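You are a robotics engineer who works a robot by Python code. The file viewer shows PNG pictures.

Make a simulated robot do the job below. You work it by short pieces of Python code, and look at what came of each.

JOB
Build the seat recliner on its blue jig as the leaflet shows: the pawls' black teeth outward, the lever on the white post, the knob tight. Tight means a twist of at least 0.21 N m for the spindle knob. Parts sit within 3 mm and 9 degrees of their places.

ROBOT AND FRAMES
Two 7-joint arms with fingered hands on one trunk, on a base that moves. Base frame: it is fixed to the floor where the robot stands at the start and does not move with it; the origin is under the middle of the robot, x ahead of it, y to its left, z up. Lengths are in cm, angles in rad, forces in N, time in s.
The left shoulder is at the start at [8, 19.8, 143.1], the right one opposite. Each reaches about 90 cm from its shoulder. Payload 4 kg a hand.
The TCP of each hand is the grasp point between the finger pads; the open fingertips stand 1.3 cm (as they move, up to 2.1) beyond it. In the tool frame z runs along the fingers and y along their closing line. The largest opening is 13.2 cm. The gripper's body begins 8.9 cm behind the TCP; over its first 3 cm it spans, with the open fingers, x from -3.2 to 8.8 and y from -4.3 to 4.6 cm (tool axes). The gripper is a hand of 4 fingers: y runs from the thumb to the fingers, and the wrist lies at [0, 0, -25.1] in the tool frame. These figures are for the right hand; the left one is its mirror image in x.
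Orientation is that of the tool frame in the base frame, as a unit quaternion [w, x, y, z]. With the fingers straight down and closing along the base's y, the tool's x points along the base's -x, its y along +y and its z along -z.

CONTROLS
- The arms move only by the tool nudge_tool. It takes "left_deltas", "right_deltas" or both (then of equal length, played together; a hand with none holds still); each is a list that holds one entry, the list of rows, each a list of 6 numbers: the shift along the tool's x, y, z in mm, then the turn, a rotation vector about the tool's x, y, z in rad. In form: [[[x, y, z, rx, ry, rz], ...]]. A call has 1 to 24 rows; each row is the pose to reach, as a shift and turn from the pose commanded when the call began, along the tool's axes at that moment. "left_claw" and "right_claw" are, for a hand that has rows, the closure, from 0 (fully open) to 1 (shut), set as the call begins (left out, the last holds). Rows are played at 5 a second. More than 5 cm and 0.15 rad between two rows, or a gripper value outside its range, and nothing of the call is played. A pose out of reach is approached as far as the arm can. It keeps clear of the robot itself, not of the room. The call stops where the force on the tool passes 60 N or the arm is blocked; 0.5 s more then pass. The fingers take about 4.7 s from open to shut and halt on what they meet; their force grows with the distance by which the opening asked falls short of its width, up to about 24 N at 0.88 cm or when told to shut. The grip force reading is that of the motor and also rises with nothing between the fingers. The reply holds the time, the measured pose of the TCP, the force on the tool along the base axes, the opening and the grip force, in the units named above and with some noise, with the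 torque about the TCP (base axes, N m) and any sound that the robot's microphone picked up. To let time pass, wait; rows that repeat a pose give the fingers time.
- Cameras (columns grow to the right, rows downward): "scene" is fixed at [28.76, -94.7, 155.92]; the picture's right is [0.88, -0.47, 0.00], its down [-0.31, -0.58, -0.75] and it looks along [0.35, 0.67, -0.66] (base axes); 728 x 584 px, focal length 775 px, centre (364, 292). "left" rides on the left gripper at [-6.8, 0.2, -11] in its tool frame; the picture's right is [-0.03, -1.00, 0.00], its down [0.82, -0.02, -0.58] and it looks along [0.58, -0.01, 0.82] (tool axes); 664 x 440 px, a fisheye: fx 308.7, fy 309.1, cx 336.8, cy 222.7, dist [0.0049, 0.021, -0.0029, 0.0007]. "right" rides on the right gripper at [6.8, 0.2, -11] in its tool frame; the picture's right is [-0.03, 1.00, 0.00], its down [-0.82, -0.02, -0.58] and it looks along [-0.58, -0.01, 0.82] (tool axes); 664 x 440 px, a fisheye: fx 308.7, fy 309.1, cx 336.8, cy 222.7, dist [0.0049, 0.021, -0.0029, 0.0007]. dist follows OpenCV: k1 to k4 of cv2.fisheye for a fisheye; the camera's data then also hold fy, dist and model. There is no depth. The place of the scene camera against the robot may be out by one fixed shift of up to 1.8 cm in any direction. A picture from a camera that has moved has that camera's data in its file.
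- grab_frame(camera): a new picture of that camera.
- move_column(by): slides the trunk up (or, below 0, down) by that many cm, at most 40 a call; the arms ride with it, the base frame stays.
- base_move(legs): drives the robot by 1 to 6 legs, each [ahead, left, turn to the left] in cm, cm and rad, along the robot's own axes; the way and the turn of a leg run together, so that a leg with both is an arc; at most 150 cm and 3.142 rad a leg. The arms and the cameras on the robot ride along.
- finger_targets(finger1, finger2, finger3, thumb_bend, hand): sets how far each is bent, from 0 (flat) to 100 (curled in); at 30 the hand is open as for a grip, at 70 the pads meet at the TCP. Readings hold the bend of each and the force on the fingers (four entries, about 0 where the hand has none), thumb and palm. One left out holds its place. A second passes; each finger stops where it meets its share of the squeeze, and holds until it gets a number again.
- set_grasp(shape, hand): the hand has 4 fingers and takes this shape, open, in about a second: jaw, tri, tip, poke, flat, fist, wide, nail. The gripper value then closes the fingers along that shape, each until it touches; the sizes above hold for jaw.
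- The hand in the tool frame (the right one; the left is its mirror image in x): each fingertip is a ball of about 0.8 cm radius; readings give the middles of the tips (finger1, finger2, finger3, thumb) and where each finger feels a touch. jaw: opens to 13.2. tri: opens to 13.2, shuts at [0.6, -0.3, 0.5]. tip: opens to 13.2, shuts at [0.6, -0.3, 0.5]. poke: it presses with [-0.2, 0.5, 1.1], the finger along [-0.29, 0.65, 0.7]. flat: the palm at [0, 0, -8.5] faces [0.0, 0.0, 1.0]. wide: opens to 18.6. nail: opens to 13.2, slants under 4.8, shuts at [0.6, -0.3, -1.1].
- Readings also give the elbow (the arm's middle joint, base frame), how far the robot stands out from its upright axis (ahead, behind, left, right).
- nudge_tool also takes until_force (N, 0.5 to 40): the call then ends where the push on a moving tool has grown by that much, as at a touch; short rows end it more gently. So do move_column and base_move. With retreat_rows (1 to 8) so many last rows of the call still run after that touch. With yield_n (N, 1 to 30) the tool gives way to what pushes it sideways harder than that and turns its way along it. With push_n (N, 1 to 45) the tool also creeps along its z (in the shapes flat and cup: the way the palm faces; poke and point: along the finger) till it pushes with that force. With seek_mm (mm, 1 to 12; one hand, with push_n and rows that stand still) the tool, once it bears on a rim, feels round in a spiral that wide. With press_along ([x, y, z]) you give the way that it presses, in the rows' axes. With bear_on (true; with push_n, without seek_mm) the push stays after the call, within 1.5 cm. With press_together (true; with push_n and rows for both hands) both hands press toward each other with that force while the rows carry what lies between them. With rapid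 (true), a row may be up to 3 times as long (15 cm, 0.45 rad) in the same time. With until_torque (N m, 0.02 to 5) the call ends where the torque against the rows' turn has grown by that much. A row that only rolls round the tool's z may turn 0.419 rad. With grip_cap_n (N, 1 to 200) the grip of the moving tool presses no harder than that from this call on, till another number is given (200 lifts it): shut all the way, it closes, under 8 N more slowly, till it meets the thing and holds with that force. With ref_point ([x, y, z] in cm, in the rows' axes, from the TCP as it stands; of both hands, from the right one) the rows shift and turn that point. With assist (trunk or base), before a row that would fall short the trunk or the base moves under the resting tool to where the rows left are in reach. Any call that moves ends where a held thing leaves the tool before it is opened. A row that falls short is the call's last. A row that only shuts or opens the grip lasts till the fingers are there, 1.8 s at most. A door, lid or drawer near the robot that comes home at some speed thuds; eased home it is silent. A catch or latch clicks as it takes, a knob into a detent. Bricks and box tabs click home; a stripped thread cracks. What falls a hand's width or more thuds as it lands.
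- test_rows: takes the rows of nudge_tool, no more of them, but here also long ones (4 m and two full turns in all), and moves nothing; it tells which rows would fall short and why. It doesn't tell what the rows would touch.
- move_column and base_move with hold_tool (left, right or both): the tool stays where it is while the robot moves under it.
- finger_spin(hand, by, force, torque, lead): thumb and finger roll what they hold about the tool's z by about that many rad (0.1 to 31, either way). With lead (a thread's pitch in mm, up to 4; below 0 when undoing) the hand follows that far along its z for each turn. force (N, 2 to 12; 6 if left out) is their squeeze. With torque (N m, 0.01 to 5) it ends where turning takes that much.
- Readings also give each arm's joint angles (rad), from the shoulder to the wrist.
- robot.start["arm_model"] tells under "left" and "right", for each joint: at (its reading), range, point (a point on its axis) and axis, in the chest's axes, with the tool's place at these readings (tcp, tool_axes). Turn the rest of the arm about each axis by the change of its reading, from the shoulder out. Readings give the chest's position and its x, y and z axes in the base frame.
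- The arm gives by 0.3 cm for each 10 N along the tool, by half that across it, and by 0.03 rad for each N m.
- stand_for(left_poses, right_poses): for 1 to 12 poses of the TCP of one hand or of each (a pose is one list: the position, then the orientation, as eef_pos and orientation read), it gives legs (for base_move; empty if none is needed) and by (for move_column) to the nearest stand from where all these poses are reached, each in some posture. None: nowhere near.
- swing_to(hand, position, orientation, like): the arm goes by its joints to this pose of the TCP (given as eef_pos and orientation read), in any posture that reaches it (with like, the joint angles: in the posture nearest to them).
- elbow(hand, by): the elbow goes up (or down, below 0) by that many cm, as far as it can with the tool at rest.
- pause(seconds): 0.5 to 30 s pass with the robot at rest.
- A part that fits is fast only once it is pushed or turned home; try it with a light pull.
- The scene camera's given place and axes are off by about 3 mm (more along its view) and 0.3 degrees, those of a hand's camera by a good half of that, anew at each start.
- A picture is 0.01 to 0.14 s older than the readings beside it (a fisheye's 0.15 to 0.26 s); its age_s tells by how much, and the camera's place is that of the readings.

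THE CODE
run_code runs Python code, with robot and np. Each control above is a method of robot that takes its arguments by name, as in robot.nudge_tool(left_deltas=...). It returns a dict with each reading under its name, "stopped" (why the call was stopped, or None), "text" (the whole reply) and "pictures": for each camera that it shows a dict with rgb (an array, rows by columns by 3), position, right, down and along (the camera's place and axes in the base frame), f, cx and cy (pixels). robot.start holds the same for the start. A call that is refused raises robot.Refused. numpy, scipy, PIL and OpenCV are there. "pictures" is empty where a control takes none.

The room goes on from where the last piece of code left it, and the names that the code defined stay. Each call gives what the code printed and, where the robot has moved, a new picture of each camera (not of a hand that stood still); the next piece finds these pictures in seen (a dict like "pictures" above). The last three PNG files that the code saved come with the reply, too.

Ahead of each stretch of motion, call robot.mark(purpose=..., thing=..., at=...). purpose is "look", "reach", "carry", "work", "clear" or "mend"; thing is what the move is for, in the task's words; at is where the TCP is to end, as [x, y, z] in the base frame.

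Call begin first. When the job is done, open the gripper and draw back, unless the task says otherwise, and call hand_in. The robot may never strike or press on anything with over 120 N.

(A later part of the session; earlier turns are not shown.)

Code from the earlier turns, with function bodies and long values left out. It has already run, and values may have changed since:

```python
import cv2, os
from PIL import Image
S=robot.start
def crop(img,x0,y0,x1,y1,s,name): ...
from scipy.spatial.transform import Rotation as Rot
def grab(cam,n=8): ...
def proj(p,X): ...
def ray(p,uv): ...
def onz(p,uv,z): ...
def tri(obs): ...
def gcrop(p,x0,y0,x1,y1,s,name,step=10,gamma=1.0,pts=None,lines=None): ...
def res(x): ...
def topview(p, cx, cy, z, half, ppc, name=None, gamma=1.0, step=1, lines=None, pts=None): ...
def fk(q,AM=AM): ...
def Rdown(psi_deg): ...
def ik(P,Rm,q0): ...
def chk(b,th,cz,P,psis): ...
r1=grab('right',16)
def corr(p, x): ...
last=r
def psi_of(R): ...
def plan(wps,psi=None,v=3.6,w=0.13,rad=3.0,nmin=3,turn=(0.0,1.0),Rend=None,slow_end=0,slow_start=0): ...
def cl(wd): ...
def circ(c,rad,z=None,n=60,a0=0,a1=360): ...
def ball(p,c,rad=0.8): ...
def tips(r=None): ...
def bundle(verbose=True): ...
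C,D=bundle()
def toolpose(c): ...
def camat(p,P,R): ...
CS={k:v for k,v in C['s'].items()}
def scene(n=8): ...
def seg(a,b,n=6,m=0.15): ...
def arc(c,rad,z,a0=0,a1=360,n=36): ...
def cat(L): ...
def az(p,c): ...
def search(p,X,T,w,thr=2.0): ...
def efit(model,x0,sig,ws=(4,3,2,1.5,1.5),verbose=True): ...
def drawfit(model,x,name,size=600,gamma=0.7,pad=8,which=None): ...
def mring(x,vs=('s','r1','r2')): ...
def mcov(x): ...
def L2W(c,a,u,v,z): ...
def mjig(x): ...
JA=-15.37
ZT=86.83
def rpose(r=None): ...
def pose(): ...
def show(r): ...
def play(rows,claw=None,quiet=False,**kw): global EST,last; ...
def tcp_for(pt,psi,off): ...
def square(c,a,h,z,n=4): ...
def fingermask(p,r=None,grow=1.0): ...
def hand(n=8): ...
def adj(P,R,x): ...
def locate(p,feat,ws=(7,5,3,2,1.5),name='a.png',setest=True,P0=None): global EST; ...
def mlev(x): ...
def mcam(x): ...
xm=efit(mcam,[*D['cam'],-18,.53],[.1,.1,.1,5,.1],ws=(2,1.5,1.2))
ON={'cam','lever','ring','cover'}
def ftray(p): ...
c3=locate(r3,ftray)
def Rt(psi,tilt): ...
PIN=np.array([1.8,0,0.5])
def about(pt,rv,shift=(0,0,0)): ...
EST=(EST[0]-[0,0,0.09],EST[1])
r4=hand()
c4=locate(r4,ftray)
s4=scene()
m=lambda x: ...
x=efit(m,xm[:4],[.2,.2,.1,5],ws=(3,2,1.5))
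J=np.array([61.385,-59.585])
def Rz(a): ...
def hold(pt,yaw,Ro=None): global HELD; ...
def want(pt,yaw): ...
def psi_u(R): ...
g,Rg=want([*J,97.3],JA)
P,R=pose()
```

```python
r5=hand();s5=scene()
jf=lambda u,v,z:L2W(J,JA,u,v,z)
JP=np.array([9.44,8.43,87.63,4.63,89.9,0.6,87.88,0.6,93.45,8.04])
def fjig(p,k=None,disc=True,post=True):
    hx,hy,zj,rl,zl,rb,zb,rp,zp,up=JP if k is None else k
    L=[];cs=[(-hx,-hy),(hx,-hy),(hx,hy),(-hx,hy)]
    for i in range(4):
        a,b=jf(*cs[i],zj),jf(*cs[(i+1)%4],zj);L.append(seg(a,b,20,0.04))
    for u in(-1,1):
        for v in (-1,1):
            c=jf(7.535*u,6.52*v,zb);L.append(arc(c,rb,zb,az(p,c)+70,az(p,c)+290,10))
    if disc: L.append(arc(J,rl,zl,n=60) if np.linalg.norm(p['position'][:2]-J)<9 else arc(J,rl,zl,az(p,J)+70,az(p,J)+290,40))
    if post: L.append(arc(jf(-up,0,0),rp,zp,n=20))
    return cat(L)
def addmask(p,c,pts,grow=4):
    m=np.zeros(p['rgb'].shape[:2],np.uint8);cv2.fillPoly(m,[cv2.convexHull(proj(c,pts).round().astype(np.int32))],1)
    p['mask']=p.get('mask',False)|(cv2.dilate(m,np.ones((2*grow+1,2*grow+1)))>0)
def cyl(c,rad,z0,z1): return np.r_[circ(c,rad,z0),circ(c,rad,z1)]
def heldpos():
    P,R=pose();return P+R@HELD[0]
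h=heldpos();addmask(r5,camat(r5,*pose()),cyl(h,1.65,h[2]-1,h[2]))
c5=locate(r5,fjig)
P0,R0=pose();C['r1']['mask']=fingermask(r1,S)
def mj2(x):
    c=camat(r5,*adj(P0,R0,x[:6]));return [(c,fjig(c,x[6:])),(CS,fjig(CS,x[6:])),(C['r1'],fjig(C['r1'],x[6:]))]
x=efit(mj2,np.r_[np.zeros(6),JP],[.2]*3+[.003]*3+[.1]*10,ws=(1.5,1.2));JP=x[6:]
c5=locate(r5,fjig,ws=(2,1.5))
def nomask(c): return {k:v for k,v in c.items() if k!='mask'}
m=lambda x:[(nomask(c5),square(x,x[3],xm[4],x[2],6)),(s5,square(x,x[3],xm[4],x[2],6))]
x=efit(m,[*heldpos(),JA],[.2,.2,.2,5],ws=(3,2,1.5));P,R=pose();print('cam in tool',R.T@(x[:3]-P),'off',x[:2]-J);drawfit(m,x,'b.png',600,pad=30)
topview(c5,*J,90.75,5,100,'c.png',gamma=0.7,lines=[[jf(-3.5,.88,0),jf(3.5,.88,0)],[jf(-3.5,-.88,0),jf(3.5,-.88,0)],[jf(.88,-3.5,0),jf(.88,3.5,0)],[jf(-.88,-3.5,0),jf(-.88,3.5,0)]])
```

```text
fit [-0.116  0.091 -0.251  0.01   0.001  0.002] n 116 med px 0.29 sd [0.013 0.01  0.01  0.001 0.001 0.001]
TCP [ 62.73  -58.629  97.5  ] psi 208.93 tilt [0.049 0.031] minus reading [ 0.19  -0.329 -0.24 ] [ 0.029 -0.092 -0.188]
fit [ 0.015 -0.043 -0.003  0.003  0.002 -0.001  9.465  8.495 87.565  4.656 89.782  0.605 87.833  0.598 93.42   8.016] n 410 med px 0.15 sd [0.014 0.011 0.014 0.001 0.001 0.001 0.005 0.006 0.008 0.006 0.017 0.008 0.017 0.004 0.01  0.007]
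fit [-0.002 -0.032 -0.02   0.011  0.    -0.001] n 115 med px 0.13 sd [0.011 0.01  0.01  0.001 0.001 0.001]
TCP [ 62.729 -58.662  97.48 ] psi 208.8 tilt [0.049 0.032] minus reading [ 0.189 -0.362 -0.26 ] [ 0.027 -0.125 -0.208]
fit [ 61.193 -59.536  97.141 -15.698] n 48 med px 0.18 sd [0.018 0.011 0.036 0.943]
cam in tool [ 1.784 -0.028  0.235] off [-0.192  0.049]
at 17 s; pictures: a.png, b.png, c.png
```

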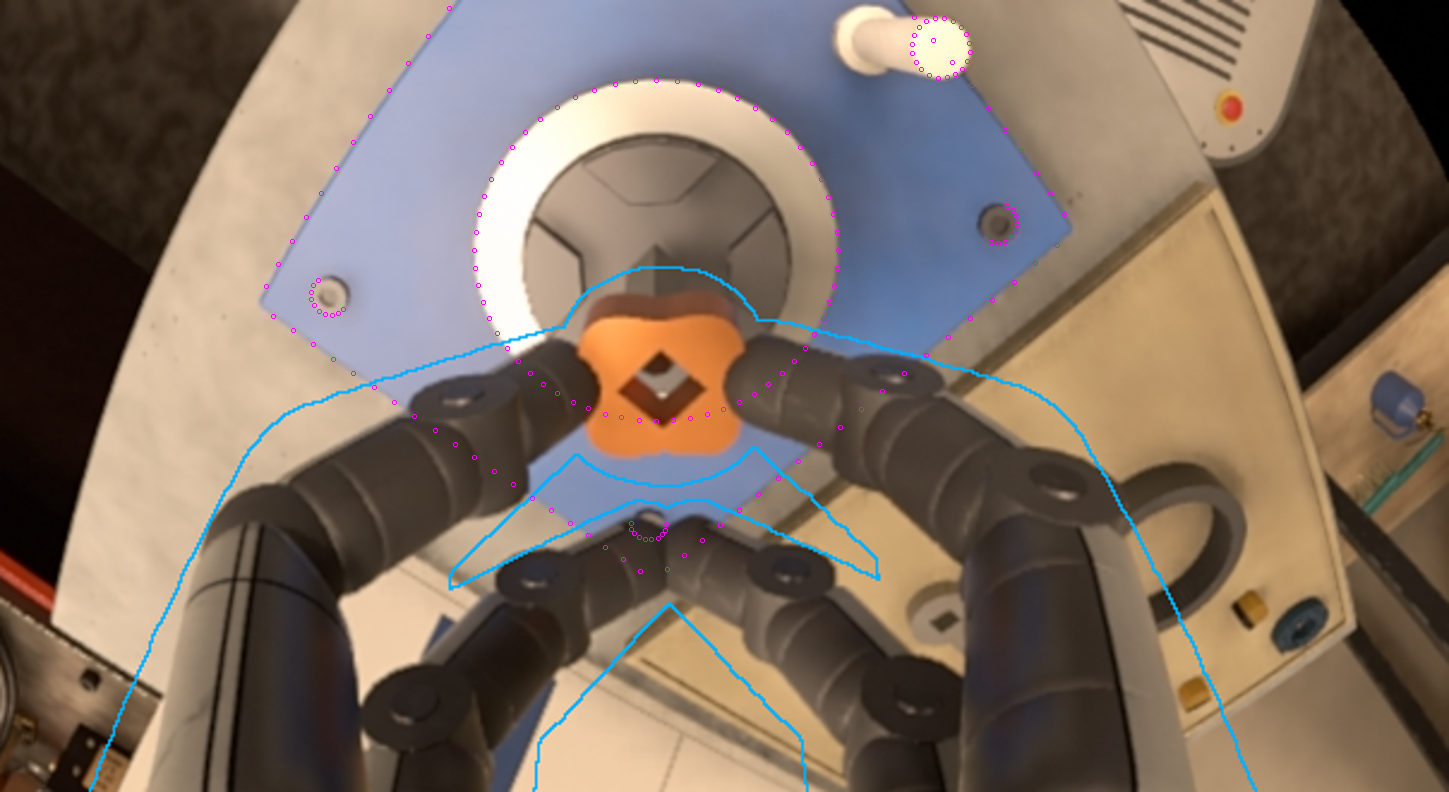

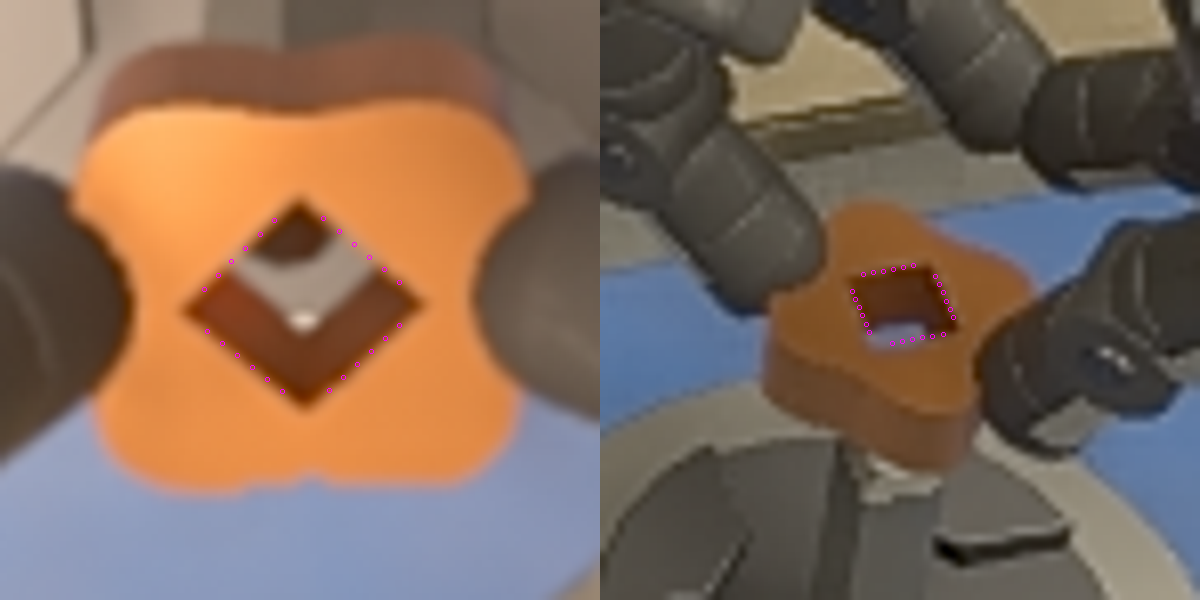

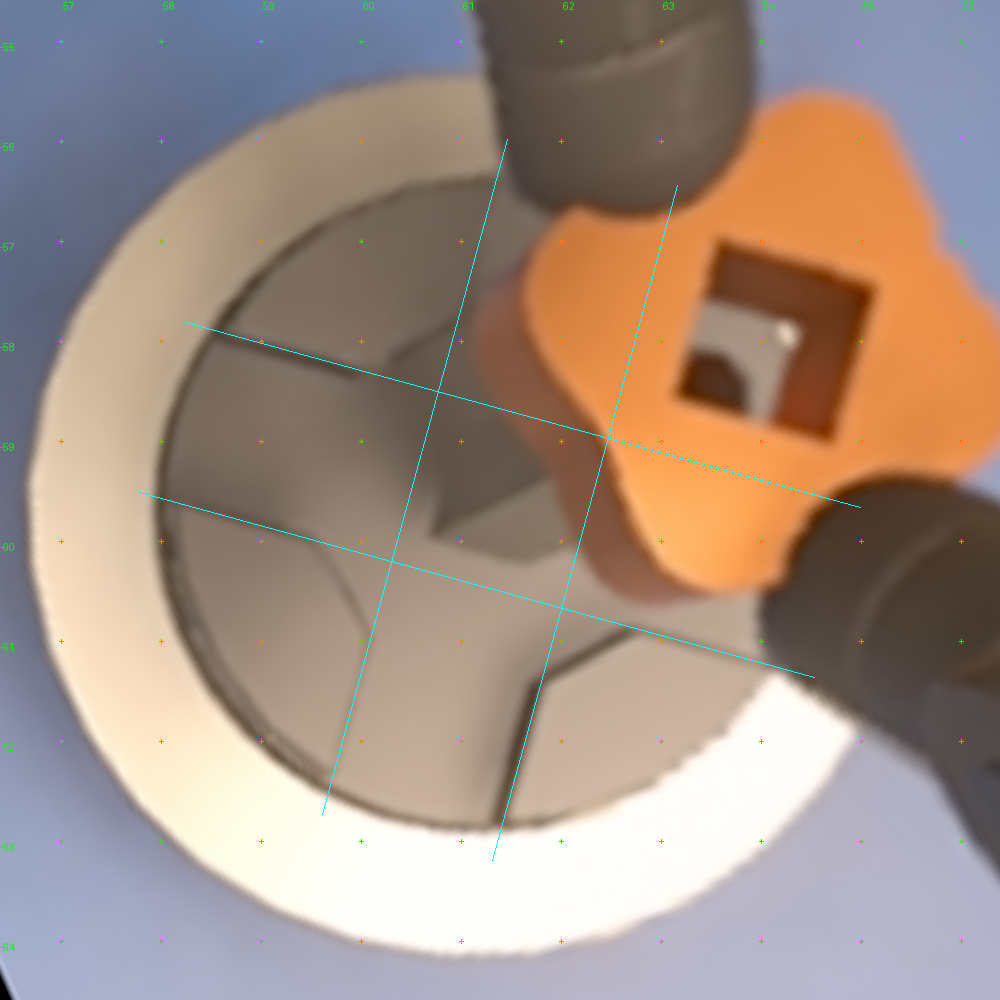

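```python
def locate(p,feat,ws=(7,5,3,2,1.5),name='a.png',setest=True,P0=None):
    global EST
    P0=pose()[0] if P0 is None else P0;R0=toolpose(p)[1];F_=feat(camat(p,P0,R0))
    m=lambda x:[(camat(p,*adj(P0,R0,x)),F_)]
    x=efit(m,np.zeros(6),[.25]*3+[.006]*3,ws=ws);P,R=adj(P0,R0,x);c=camat(p,P,R)
    print('TCP',P,'psi',round(psi_of(R),2),'tilt',R[:2,2],'minus reading',P-rpose()[0],P-toolpose(p)[0])
    if setest: EST=(P,R)
    if name:
        uv=proj(c,F_[0]);im=p['rgb'].copy();e=cv2.morphologyEx(p['mask'].astype(np.uint8),cv2.MORPH_GRADIENT,np.ones((2,2)))>0;im[e]=(0,160,255)
        gcrop(im,60,0,664,330,2.0,name,step=0,gamma=0.8,pts=uv)
    return c
def wrows(ds,yaw=None,pt=None):
    # world shifts (cm) and world yaw (deg) about the tool point pt -> rows
    P,R=pose();out=[]
    for i,d in enumerate(ds):
        a=0 if yaw is None else np.radians(yaw[i] if hasattr(yaw,'__len__') else yaw)
        out.append(about(HELD[0] if pt is None else pt,R.T@[0,0,a],R.T@np.array(d,float)))
    return out
d=np.array([0.16,-0.06])
r=play(wrows([[*d,-0.1],[*d,-0.3],[*d,-0.7],[*d,-1.1],[*d,-1.45]],yaw=0.3),until_force=3)
r6=hand();s6=scene();h=heldpos();addmask(r6,camat(r6,*pose()),cyl(h,1.65,h[2]-1,h[2]));c6=locate(r6,fjig,name=None)
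m=lambda x:[(nomask(c6),square(x,x[3],xm[4],x[2],6)),(s6,square(x,x[3],xm[4],x[2],6))]
x=efit(m,[*heldpos(),JA],[.1,.1,.1,5],ws=(2,1.5));P,R=pose();print('cam in tool',R.T@(x[:3]-P),'off',x[:2]-J,heldpos()[:2]-J);drawfit(m,x,'b.png',600,pad=30)
```

```text
5 rows; asked [ 0.156 -0.052 -1.45 ] read [ 0.21 -0.3  -1.32] EST [ 62.884 -58.714  96.03 ]
t 18.2 stopped None {'eef_pos': [62.75, -58.6, 96.42], 'orientation': [0.026, -0.253, 0.967, 0.004], 'force': [-0.5, 0.0, -0.3], 'moment': [-0.01, -0.01, 0.01], 'width': 1.27, 'gripper_force': 12.3, 'bend': [65.0, 71.0, 71.0, 63.0], 'finger forces': [10.5, 0.0, 0.0, 0.0, 10.2, 0.1], 'fingertips': [[1.83, 1.73, 0.56], [-1.78, 0.47, 0.56], [-1.75, -0.53, 0.51], [1.81, -1.75, 0.43]], 'touch': [[2.06, 1.23, 0.38], None, None, [1.94, -1.32, 0.49]], 'joint angles': [1.014, 0.003, 0.634, 1.264, 2.288, 2.393, -0.497], "right joints allow a turn about the tool's z of": [3.665, -2.618]}
fit [ 0.    -0.121  0.078  0.003 -0.003 -0.001] n 110 med px 0.15 sd [0.01  0.009 0.009 0.001 0.001 0.001]
TCP [ 62.884 -58.835  96.108] psi 209.24 tilt [0.051 0.025] minus reading [ 0.134 -0.235 -0.312] [ 0.01  -0.107 -0.146]
fit [ 61.356 -59.729  95.787 -15.407] n 48 med px 0.22 sd [0.018 0.011 0.036 0.956]
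cam in tool [ 1.786 -0.032  0.221] off [-0.029 -0.144] [ 0.04  -0.113]
at 18 s; pictures: scene, right, b.png
```

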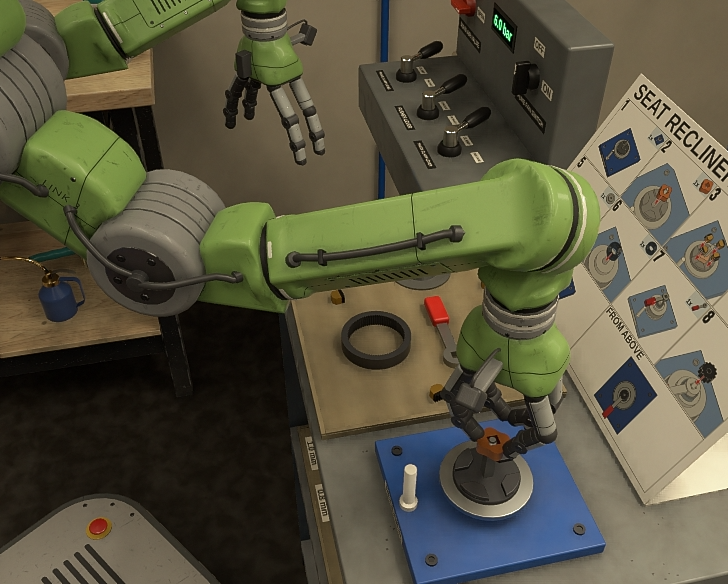

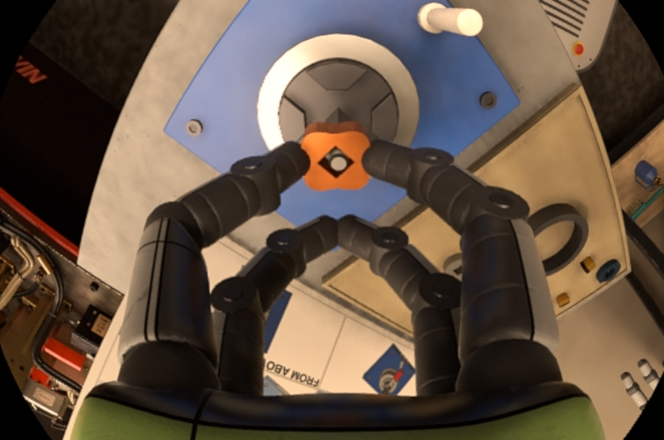

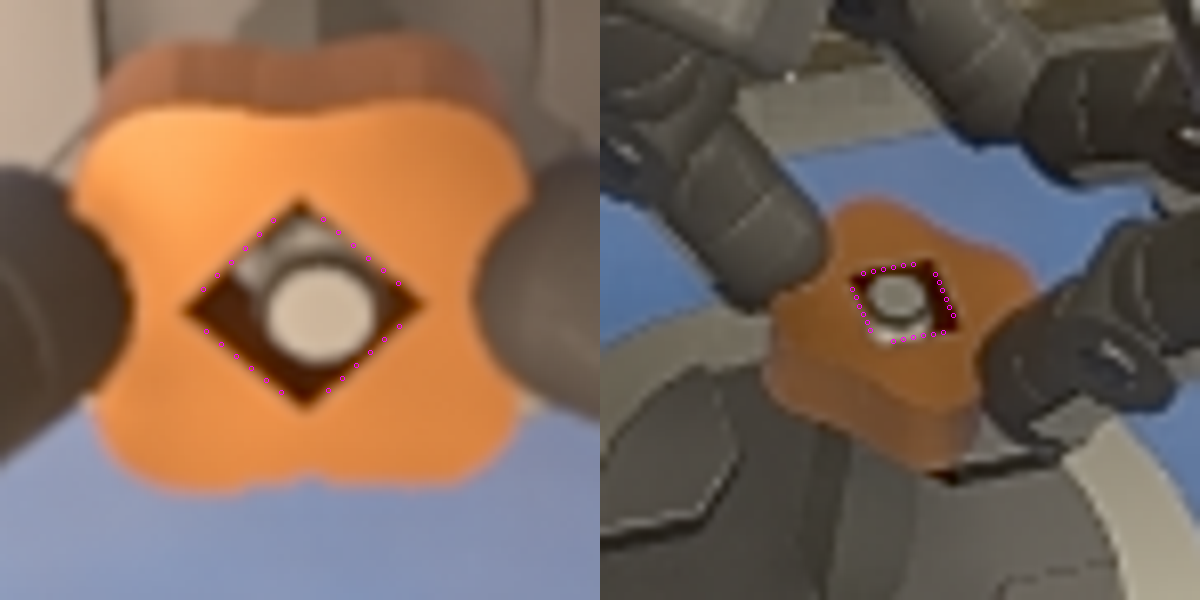

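```python
hold((x[:3]+heldpos())/2,x[3])
d=np.array([-0.01,0.12])
r=play(wrows([[*d,0],[*d,-0.1],[*d,-0.3],[*d,-0.5],[*d,-0.75],[*d,-1.0],[*d,-1.4],[*d,-1.9],[*d,-2.4],[*d,-2.9],[*d,-3.4],[*d,-3.7],[*d,-3.95]]),until_force=3.5)
def lookcam():
    global x
    p=hand();s=scene();h=heldpos();addmask(p,camat(p,*pose()),np.r_[cyl(h,1.65,h[2]-1,h[2]),cyl(J,.7,90,95.8)]);c=locate(p,fjig,name=None)
    h=heldpos();print('held',h,h[:2]-J)
    u=proj(c,h).astype(int);gcrop(p,u[0]-70,u[1]-70,u[0]+70,u[1]+70,5,'a.png',gamma=.7,step=0)
    u=proj(s,h).astype(int);gcrop(s,u[0]-50,u[1]-50,u[0]+50,u[1]+50,7,'b.png',gamma=.6,step=0)
    return c,s
c,s=lookcam()
```

```text
13 rows; asked [-0.01  0.12 -3.95] read [-0.01  0.23 -4.01] EST [ 62.874 -58.715  92.158]
t 21.1 stopped None {'eef_pos': [62.74, -58.37, 92.41], 'orientation': [0.026, -0.253, 0.967, 0.004], 'force': [1.1, -1.3, 0.8], 'moment': [-0.07, 0.03, 0.05], 'width': 1.27, 'gripper_force': 4.6, 'bend': [64.0, 71.0, 70.0, 63.0], 'finger forces': [4.6, 0.1, 0.0, 0.1, 6.1, 0.1], 'fingertips': [[1.8, 1.88, 0.49], [-1.78, 0.47, 0.56], [-1.8, -0.5, 0.62], [1.84, -1.82, 0.53]], 'touch': [[1.96, 1.22, 0.5], None, None, [1.99, -1.48, 0.75]], 'joint angles': [1.012, 0.028, 0.522, 1.258, 2.398, 2.227, -0.391], "right joints allow a turn about the tool's z of": [3.316, -2.618]}
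fit [-0.026  0.023  0.147  0.002 -0.003 -0.002] n 118 med px 0.2 sd [0.004 0.005 0.006 0.001 0.001 0.001]
TCP [ 62.849 -58.693  92.305] psi 209.31 tilt [0.052 0.023] minus reading [ 0.109 -0.323 -0.105] [ 0.024 -0.164 -0.142]
held [ 61.356 -59.573  91.913] [-0.029  0.012]
at 21 s; pictures: scene, right, a.png, b.png
```

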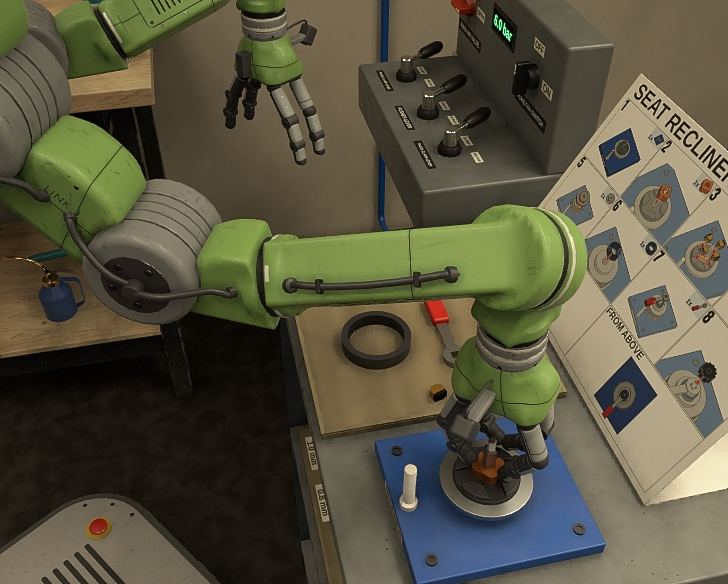

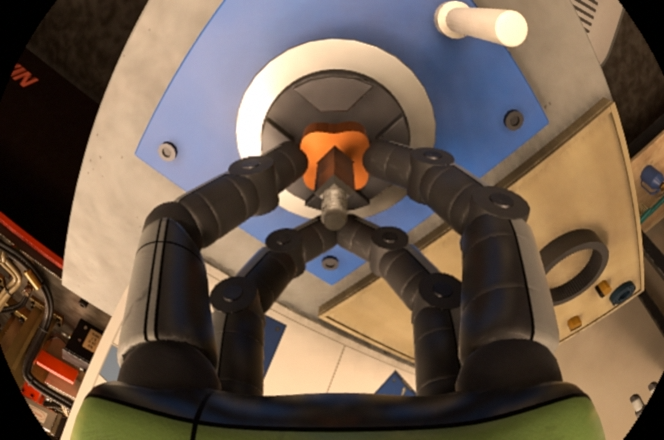

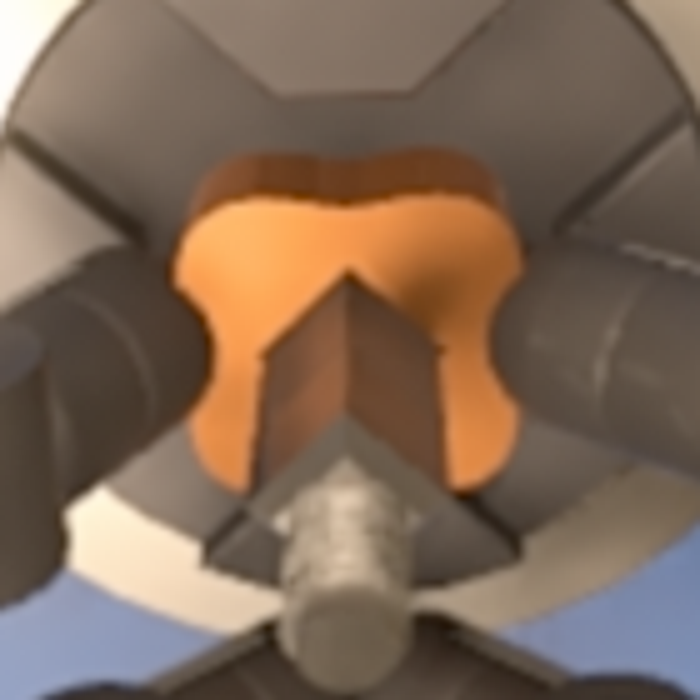

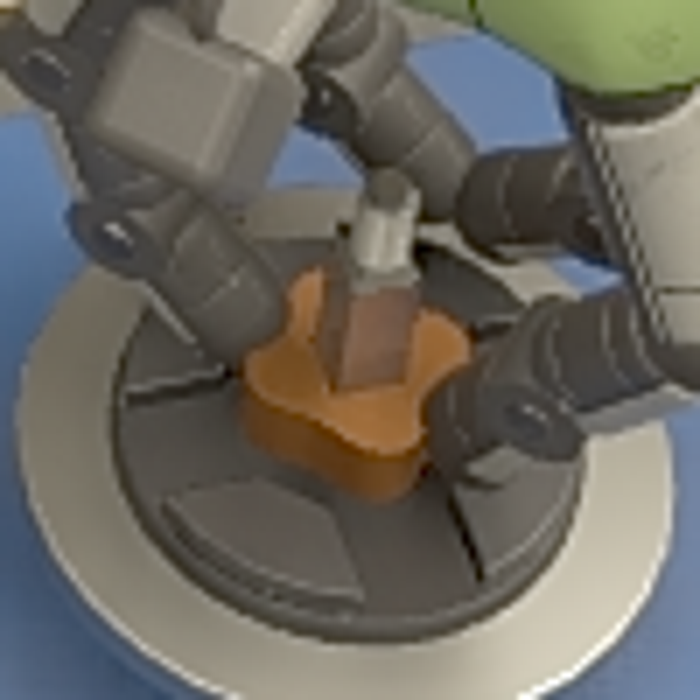

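```python
PW=np.array([0.8,0.8,1.17,0.42,1.07])  # half width, side length, yellow length, rear half width, height
def pawl_edges(p,x,k=None,bottom=True,sides=True,Ro=None):
    hw,sl,yl,rw,h=PW if k is None else k
    Ro=Rz(x[3]) if Ro is None else Ro
    f=lambda u,v,w:np.array(x[:3])+Ro@[u,v,w]
    o=[(0,-hw),(0,hw),(-sl,hw),(-yl,rw),(-yl,-rw),(-sl,-hw)];L=[]
    for i in range(6):
        if not sides and i in(1,5): continue
        a,b=o[i],o[(i+1)%6];L.append(seg(f(*a,0),f(*b,0),[10,5,3,5,3,5][i],0.2))
    if bottom is not False:
        for i in range(1,6):
            if not sides and i in(1,5): continue
            a,b=o[i],o[(i+1)%6];nrm=Rz(bottom[3])@[b[1]-a[1],a[0]-b[0],0];nrm/=np.linalg.norm(nrm);dv=p['position']-np.array(bottom[:3]);dv/=np.linalg.norm(dv)
            if nrm@dv>0.25: L.append(seg(f(*a,-h),f(*b,-h),[10,5,3,5,3,5][i],0.2))
    return cat(L)
PAWL={}
for n_,x0,vs,nm in (('D',[64.3,-46.28,87.9,273.5],('s','r1','r2'),'a.png'),('A',[61.9,-25.55,87.9,-18],('s','r1','l0'),'b.png'),('B',[67.55,-22.35,87.9,62],('s','r1','l1'),'c.png'),('C',[80.8,-32.4,87.9,25],('s','r1'),'d.png')):
    m=lambda x:[(nomask(C[v]),pawl_edges(C[v],x,bottom=x0)) for v in vs]
    PAWL[n_]=efit(m,x0,[.3,.3,.03,15],ws=(3,2,1.5,1.2));drawfit(m,PAWL[n_],'/tmp/'+nm[0]+'.bmp',400)
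Image.fromarray(np.concatenate([np.pad(np.array(Image.open('/tmp/%s.bmp'%k)),((0,0),(0,400*(k=='d')),(0,0))) for k in 'abcd'],0)).save('a.png')
```

```text
fit [ 64.288 -46.267  87.863 273.953] n 106 med px 0.24 sd [0.01  0.006 0.011 1.022]
fit [ 61.732 -25.736  87.961  -9.226] n 103 med px 0.18 sd [0.011 0.018 0.013 1.744]
fit [ 67.475 -22.418  87.866  62.252] n 118 med px 0.13 sd [0.015 0.011 0.008 1.841]
fit [ 80.924 -32.478  87.88   20.677] n 89 med px 0.17 sd [0.027 0.026 0.021 2.76 ]
at 21 s; pictures: a.png
```

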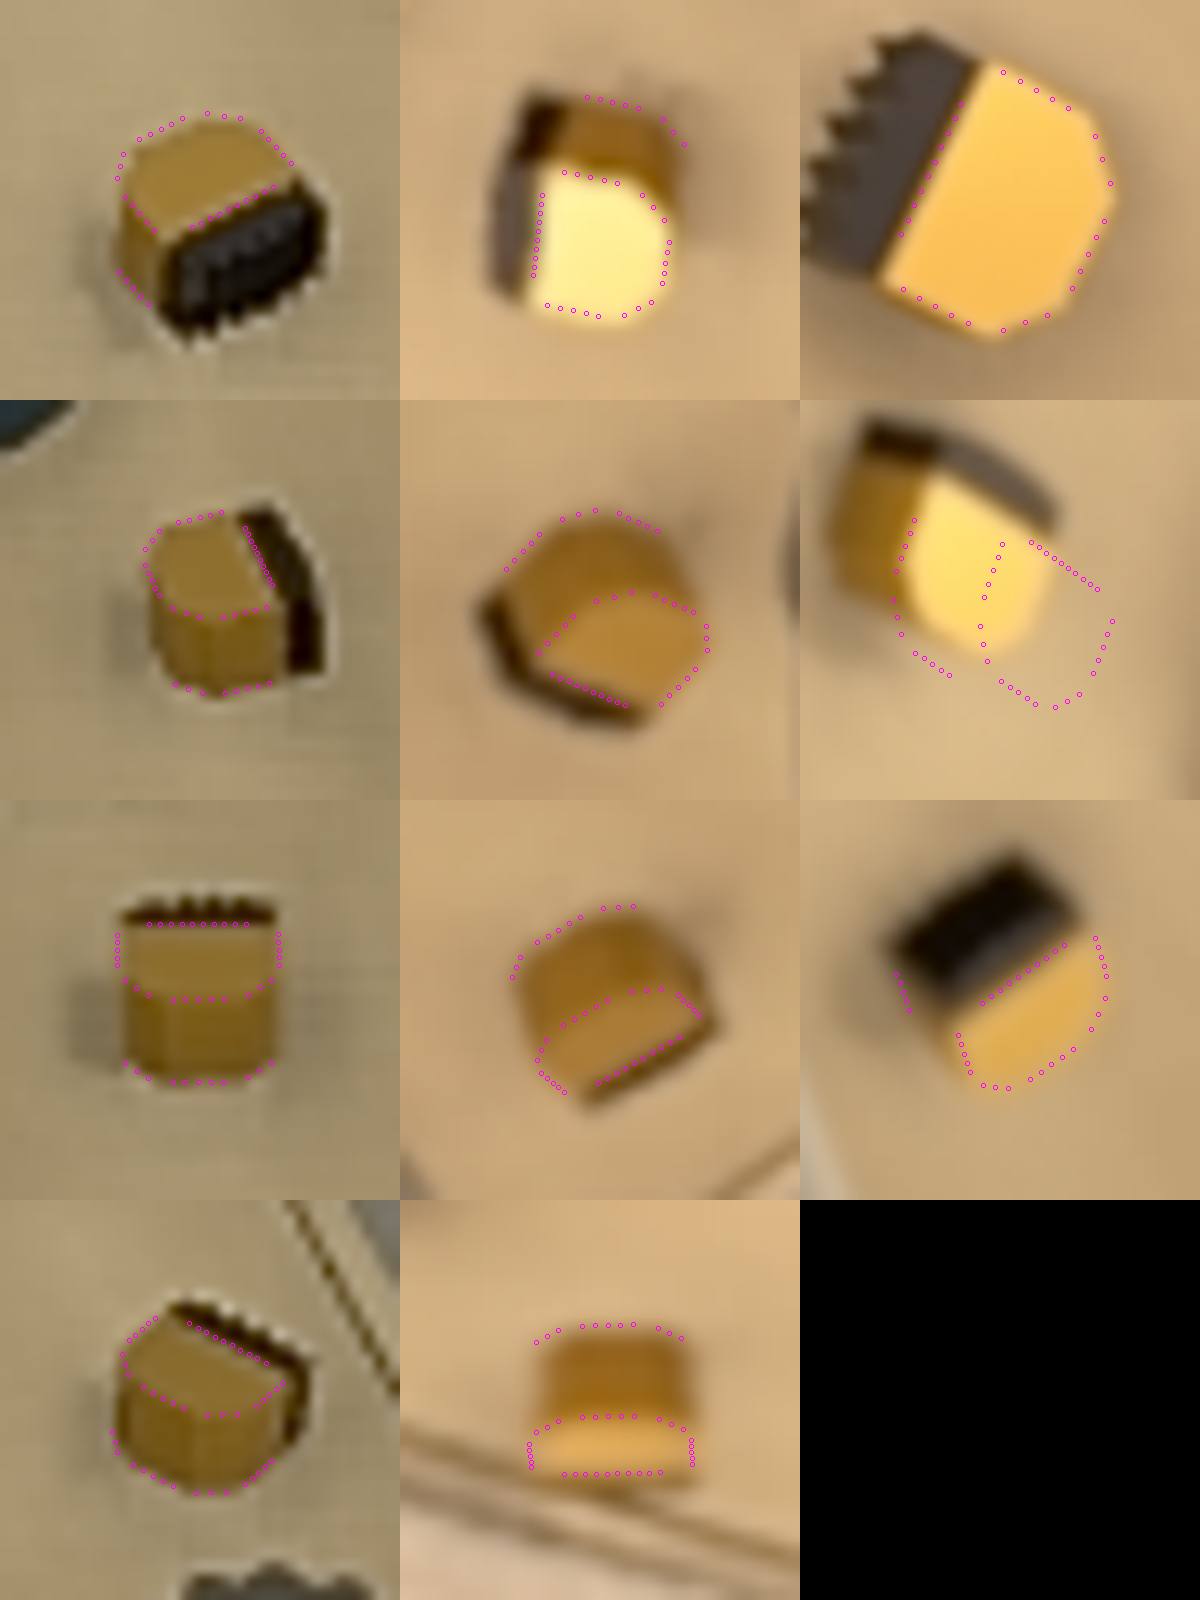

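```python
def pawl_grasp(x,tilt=0.1,dz=0.0):
    psi=(x[3]+180)%360;Rg=Rt(psi,tilt);pt=L2W(x,x[3],-0.33,0,ZT+1.0+dz);return pt-Rg@[1.85,0,0.5],Rg
P,R=pose()
robot.mark(purpose='clear',thing='cam',at=[P[0],P[1],98.3])
r=play(wrows([[0,0,0],[0,0,0.02]]),claw=cl(3.5))
g,Rg=pawl_grasp(PAWL['D'])
robot.mark(purpose='reach',thing='pawl',at=g.tolist())
rows=plan([[P[0],P[1],99.5],[g[0],g[1],98.5],g+[0,0,2.5]],psi=psi_u(Rg),Rend=Rg,v=2.5,w=0.14,rad=2.5,turn=(0.17,0.93))
print(len(rows),robot.test_rows(right_deltas=[rows])['text'])
r=play(rows)
```

```text
2 rows; asked [0.   0.   0.02] read [ 0.01 -0.05  0.02] EST [ 62.849 -58.693  92.325]
t 22.8 stopped None {'eef_pos': [62.75, -58.42, 92.43], 'orientation': [0.027, -0.254, 0.967, 0.003], 'force': [0.3, -1.4, 1.7], 'moment': [-0.04, -0.01, 0.01], 'width': 3.77, 'gripper_force': 2.6, 'bend': [55.0, 59.0, 59.0, 58.0], 'finger forces': [2.4, 0.0, 0.1, 0.0, 3.2, 0.0], 'fingertips': [[1.74, 3.16, 0.59], [-1.85, 2.53, 0.55], [-1.77, -2.46, 0.63], [1.85, -2.93, 0.62]], 'touch': [[1.74, 3.23, 1.49], None, None, [1.71, -3.2, 1.43]], 'joint angles': [1.012, 0.03, 0.524, 1.258, 2.398, 2.227, -0.391], "right joints allow a turn about the tool's z of": [3.316, -2.618]}
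19 every row is in reach
right fingertips at the last pose, as now bent (base frame): [[67.4, -45.5, 90.4], [67.0, -49.1, 90.7], [62.0, -49.4, 90.7], [61.3, -45.9, 90.4]]
19 rows; asked [ 1.54  10.968 -1.313] read [-0.06 -0.05  2.38] EST [ 62.789 -58.743  94.705]
t 23.6 stopped stopped in row 3 (right hand): the held thing left the tool; the commanded pose is now the measured one {'eef_pos': [62.69, -58.47, 94.81], 'orientation': [0.028, -0.253, 0.967, 0.004], 'force': [1.0, 0.5, 0.0], 'moment': [0.02, 0.0, 0.01], 'width': 3.47, 'gripper_force': 0.1, 'bend': [59.0, 60.0, 60.0, 59.0], 'finger forces': [0.0, 0.1, 0.0, 0.0, 0.0, 0.0], 'fingertips': [[1.78, 2.5, 0.56], [-1.78, 2.52, 0.58], [-1.8, -2.45, 0.47], [1.78, -2.59, 0.57]], 'joint angles': [1.012, 0.009, 0.585, 1.272, 2.339, 2.321, -0.45], "right joints allow a turn about the tool's z of": [3.491, -2.618], 'stopped in row 3 (right hand)': 'the held thing left the tool; the commanded pose is now the measured one'}
at 24 s; pictures: scene, right
```

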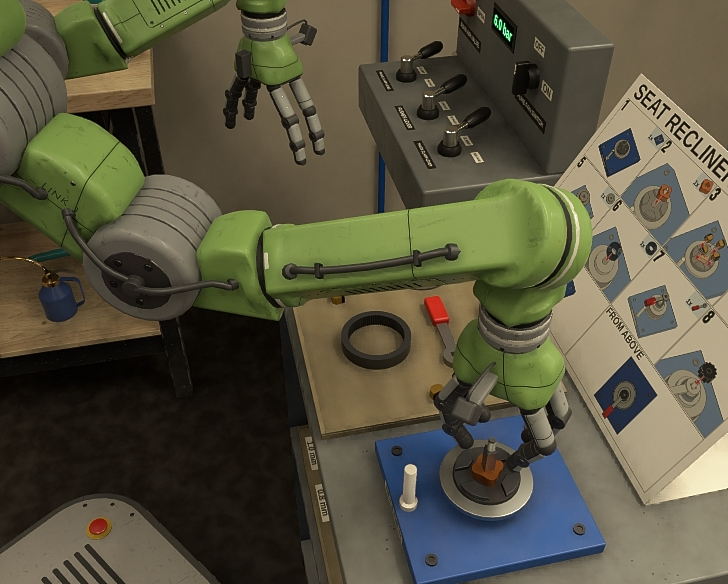

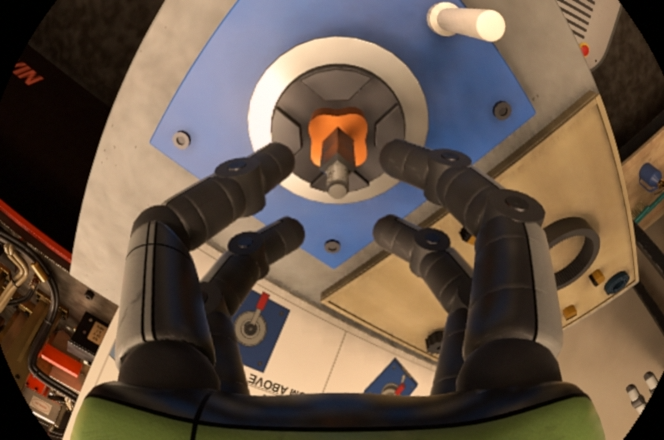

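```python
r7=hand();s7=scene(12);addmask(r7,camat(r7,*pose()),cyl(J,.7,90,95.8));c7=locate(r7,fjig,name=None)
def camprof(c,a,z,k,a0=0,a1=360,n=72):
    t=np.radians(a0+(np.arange(n)+.5)/n*(a1-a0))
    def f(t):
        s=4*(t-np.radians(a));r_=k[0]+k[1]*np.cos(s)+k[2]*np.sin(s)+k[3]*np.cos(2*s)+k[4]*np.sin(2*s)
        return np.stack([c[0]+r_*np.cos(t),c[1]+r_*np.sin(t),np.full(len(t),z)],1)
    T=f(t+1e-3)-f(t);return f(t),T/np.linalg.norm(T,axis=1,keepdims=True)
m=lambda k:[(nomask(c),camprof(xm,-18,xm[2],k)) for c in (C['r2'],c3,CS)]
KC=efit(m,[1.43,.17,0,0,0],[.1]*5,ws=(3,2,1.5))
m=lambda x:[(nomask(c7),camprof(x,x[3],x[2],KC,60,360)),(s7,camprof(x,x[3],x[2],KC,85,370))]
x=efit(m,[*J,91.35,JA],[.03,.03,.3,5],ws=(3,2,1.5));drawfit(m,x,'a.png',650,pad=35)
topview(c7,*J,90.75,4,130,'b.png',gamma=0.7,lines=[[jf(-3.5,.88,0),jf(3.5,.88,0)],[jf(-3.5,-.88,0),jf(3.5,-.88,0)],[jf(.88,-3.5,0),jf(.88,3.5,0)],[jf(-.88,-3.5,0),jf(-.88,3.5,0)],circ(J,3.3,0)])
```

```text
fit [ 0.074 -0.063 -0.659  0.002 -0.004 -0.002] n 129 med px 0.18 sd [0.006 0.006 0.007 0.001 0.001 0.001]
TCP [ 62.862 -58.806  94.046] psi 209.21 tilt [0.055 0.023] minus reading [ 0.172 -0.336 -0.764] [ 0.173 -0.11  -0.59 ]
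fit [ 1.448  0.187  0.006 -0.001  0.   ] n 216 med px 0.17 sd [0.002 0.003 0.003 0.003 0.003]
fit [ 61.384 -59.56   91.388 -15.922] n 144 med px 0.11 sd [0.007 0.005 0.016 0.262]
at 24 s; pictures: a.png, b.png
```

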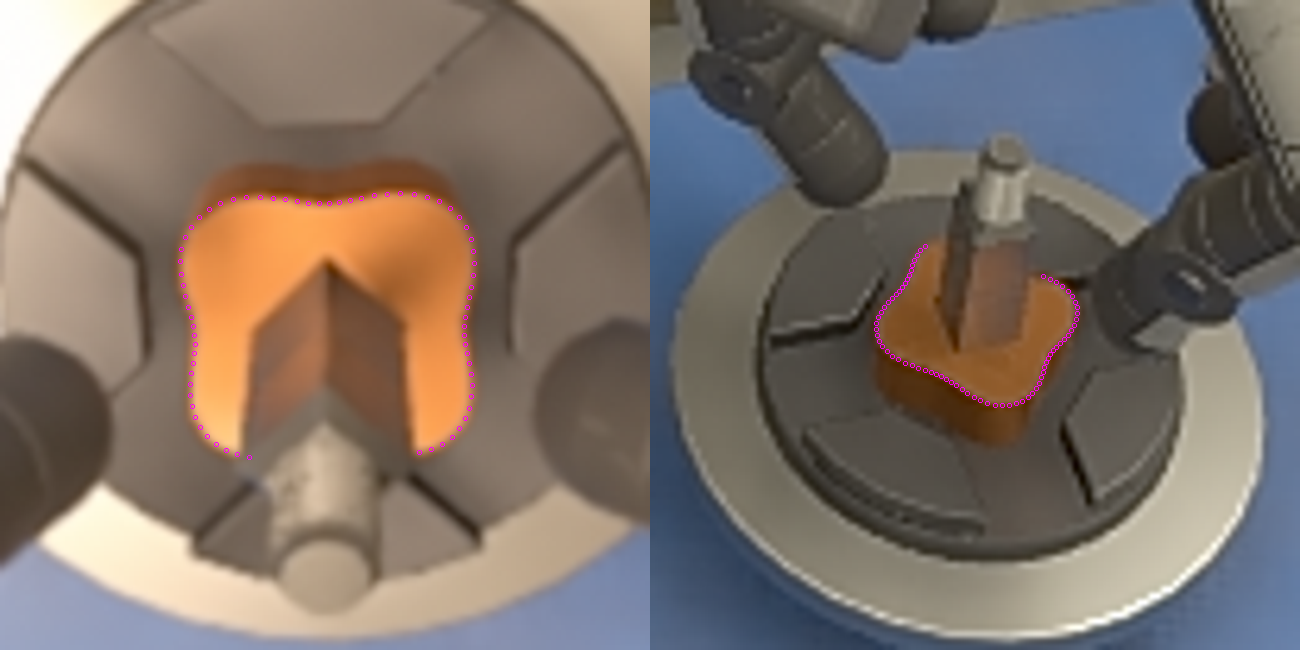

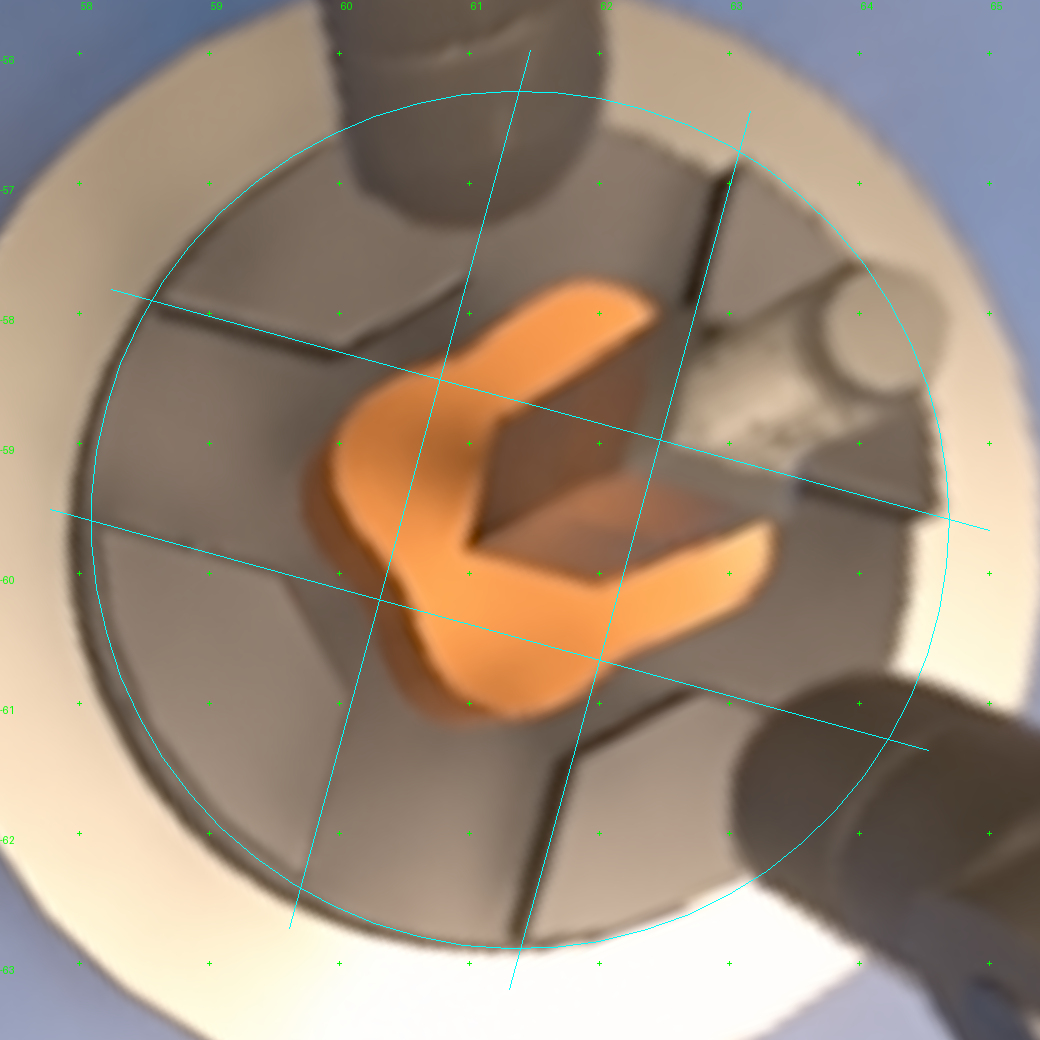

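```python
OFF=np.array([0.13,-0.28,-0.22])
EST=(rpose()[0]+OFF,EST[1]);P,R=pose()
rows=plan([[P[0],P[1],99.5],[g[0],g[1],98.5],g+[0,0,2.5]],psi=psi_u(Rg),Rend=Rg,v=2.5,w=0.14,rad=2.5,turn=(0.12,0.93))
r=play(rows)
def lookpawl(n_,feat=None):
    p=hand();s=scene();c=locate(p,feat or ftray);x0=PAWL[n_]
    m=lambda x:[(c,pawl_edges(c,x,bottom=x0))]
    x=efit(m,[x0[0],x0[1],87.87,x0[3]],[.3,.3,.005,8],ws=(5,3,2,1.5));print('was',x0)
    drawfit(lambda x:m(x)+[(s,pawl_edges(s,x,bottom=x0))],x,'b.png',600,pad=30)
    P,R=pose();print('pinch point in tool',R.T@(L2W(x,x[3],-0.33,0,ZT+1.0)-P),'yaw err',(x[3]+180-psi_of(R)+180)%360-180)
    return x,c,s
x,c,s=lookpawl('D')
```

```text
19 rows; asked [ 1.569 11.026 -3.578] read [ 1.55 10.95 -3.56] EST [ 64.389 -47.724  91.012]
t 28.5 stopped None {'eef_pos': [64.24, -47.52, 91.25], 'orientation': [0.036, 0.679, 0.733, -0.036], 'force': [-0.4, 0.3, -0.5], 'moment': [0.0, 0.0, 0.0], 'width': 3.43, 'gripper_force': 0.0, 'bend': [59.0, 60.0, 59.0, 60.0], 'finger forces': [0.0, 0.1, 0.1, 0.0, 0.0, 0.0], 'fingertips': [[1.75, 2.5, 0.62], [-1.78, 2.52, 0.58], [-1.8, -2.45, 0.47], [1.77, -2.61, 0.56]], 'joint angles': [0.675, 0.054, 0.173, 1.641, 2.201, 2.302, 1.868], "right joints allow a turn about the tool's z of": [1.047, -5.061]}
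fit [-0.078  0.074 -0.082 -0.001  0.001  0.001] n 40 med px 0.2 sd [0.037 0.035 0.062 0.006 0.006 0.006]
TCP [ 64.311 -47.65   90.93 ] psi 94.31 tilt [ 0.001 -0.101] minus reading [ 0.071 -0.13  -0.32 ] [ 0.061 -0.191 -0.155]
fit [ 64.344 -46.196  87.87  273.386] n 42 med px 0.15 sd [0.008 0.005 0.005 0.985]
was [ 64.288 -46.267  87.863 273.953]
pinch point in tool [2.08  0.168 2.904] yaw err -0.9286961921341117
at 28 s; pictures: scene, right, a.png, b.png
```

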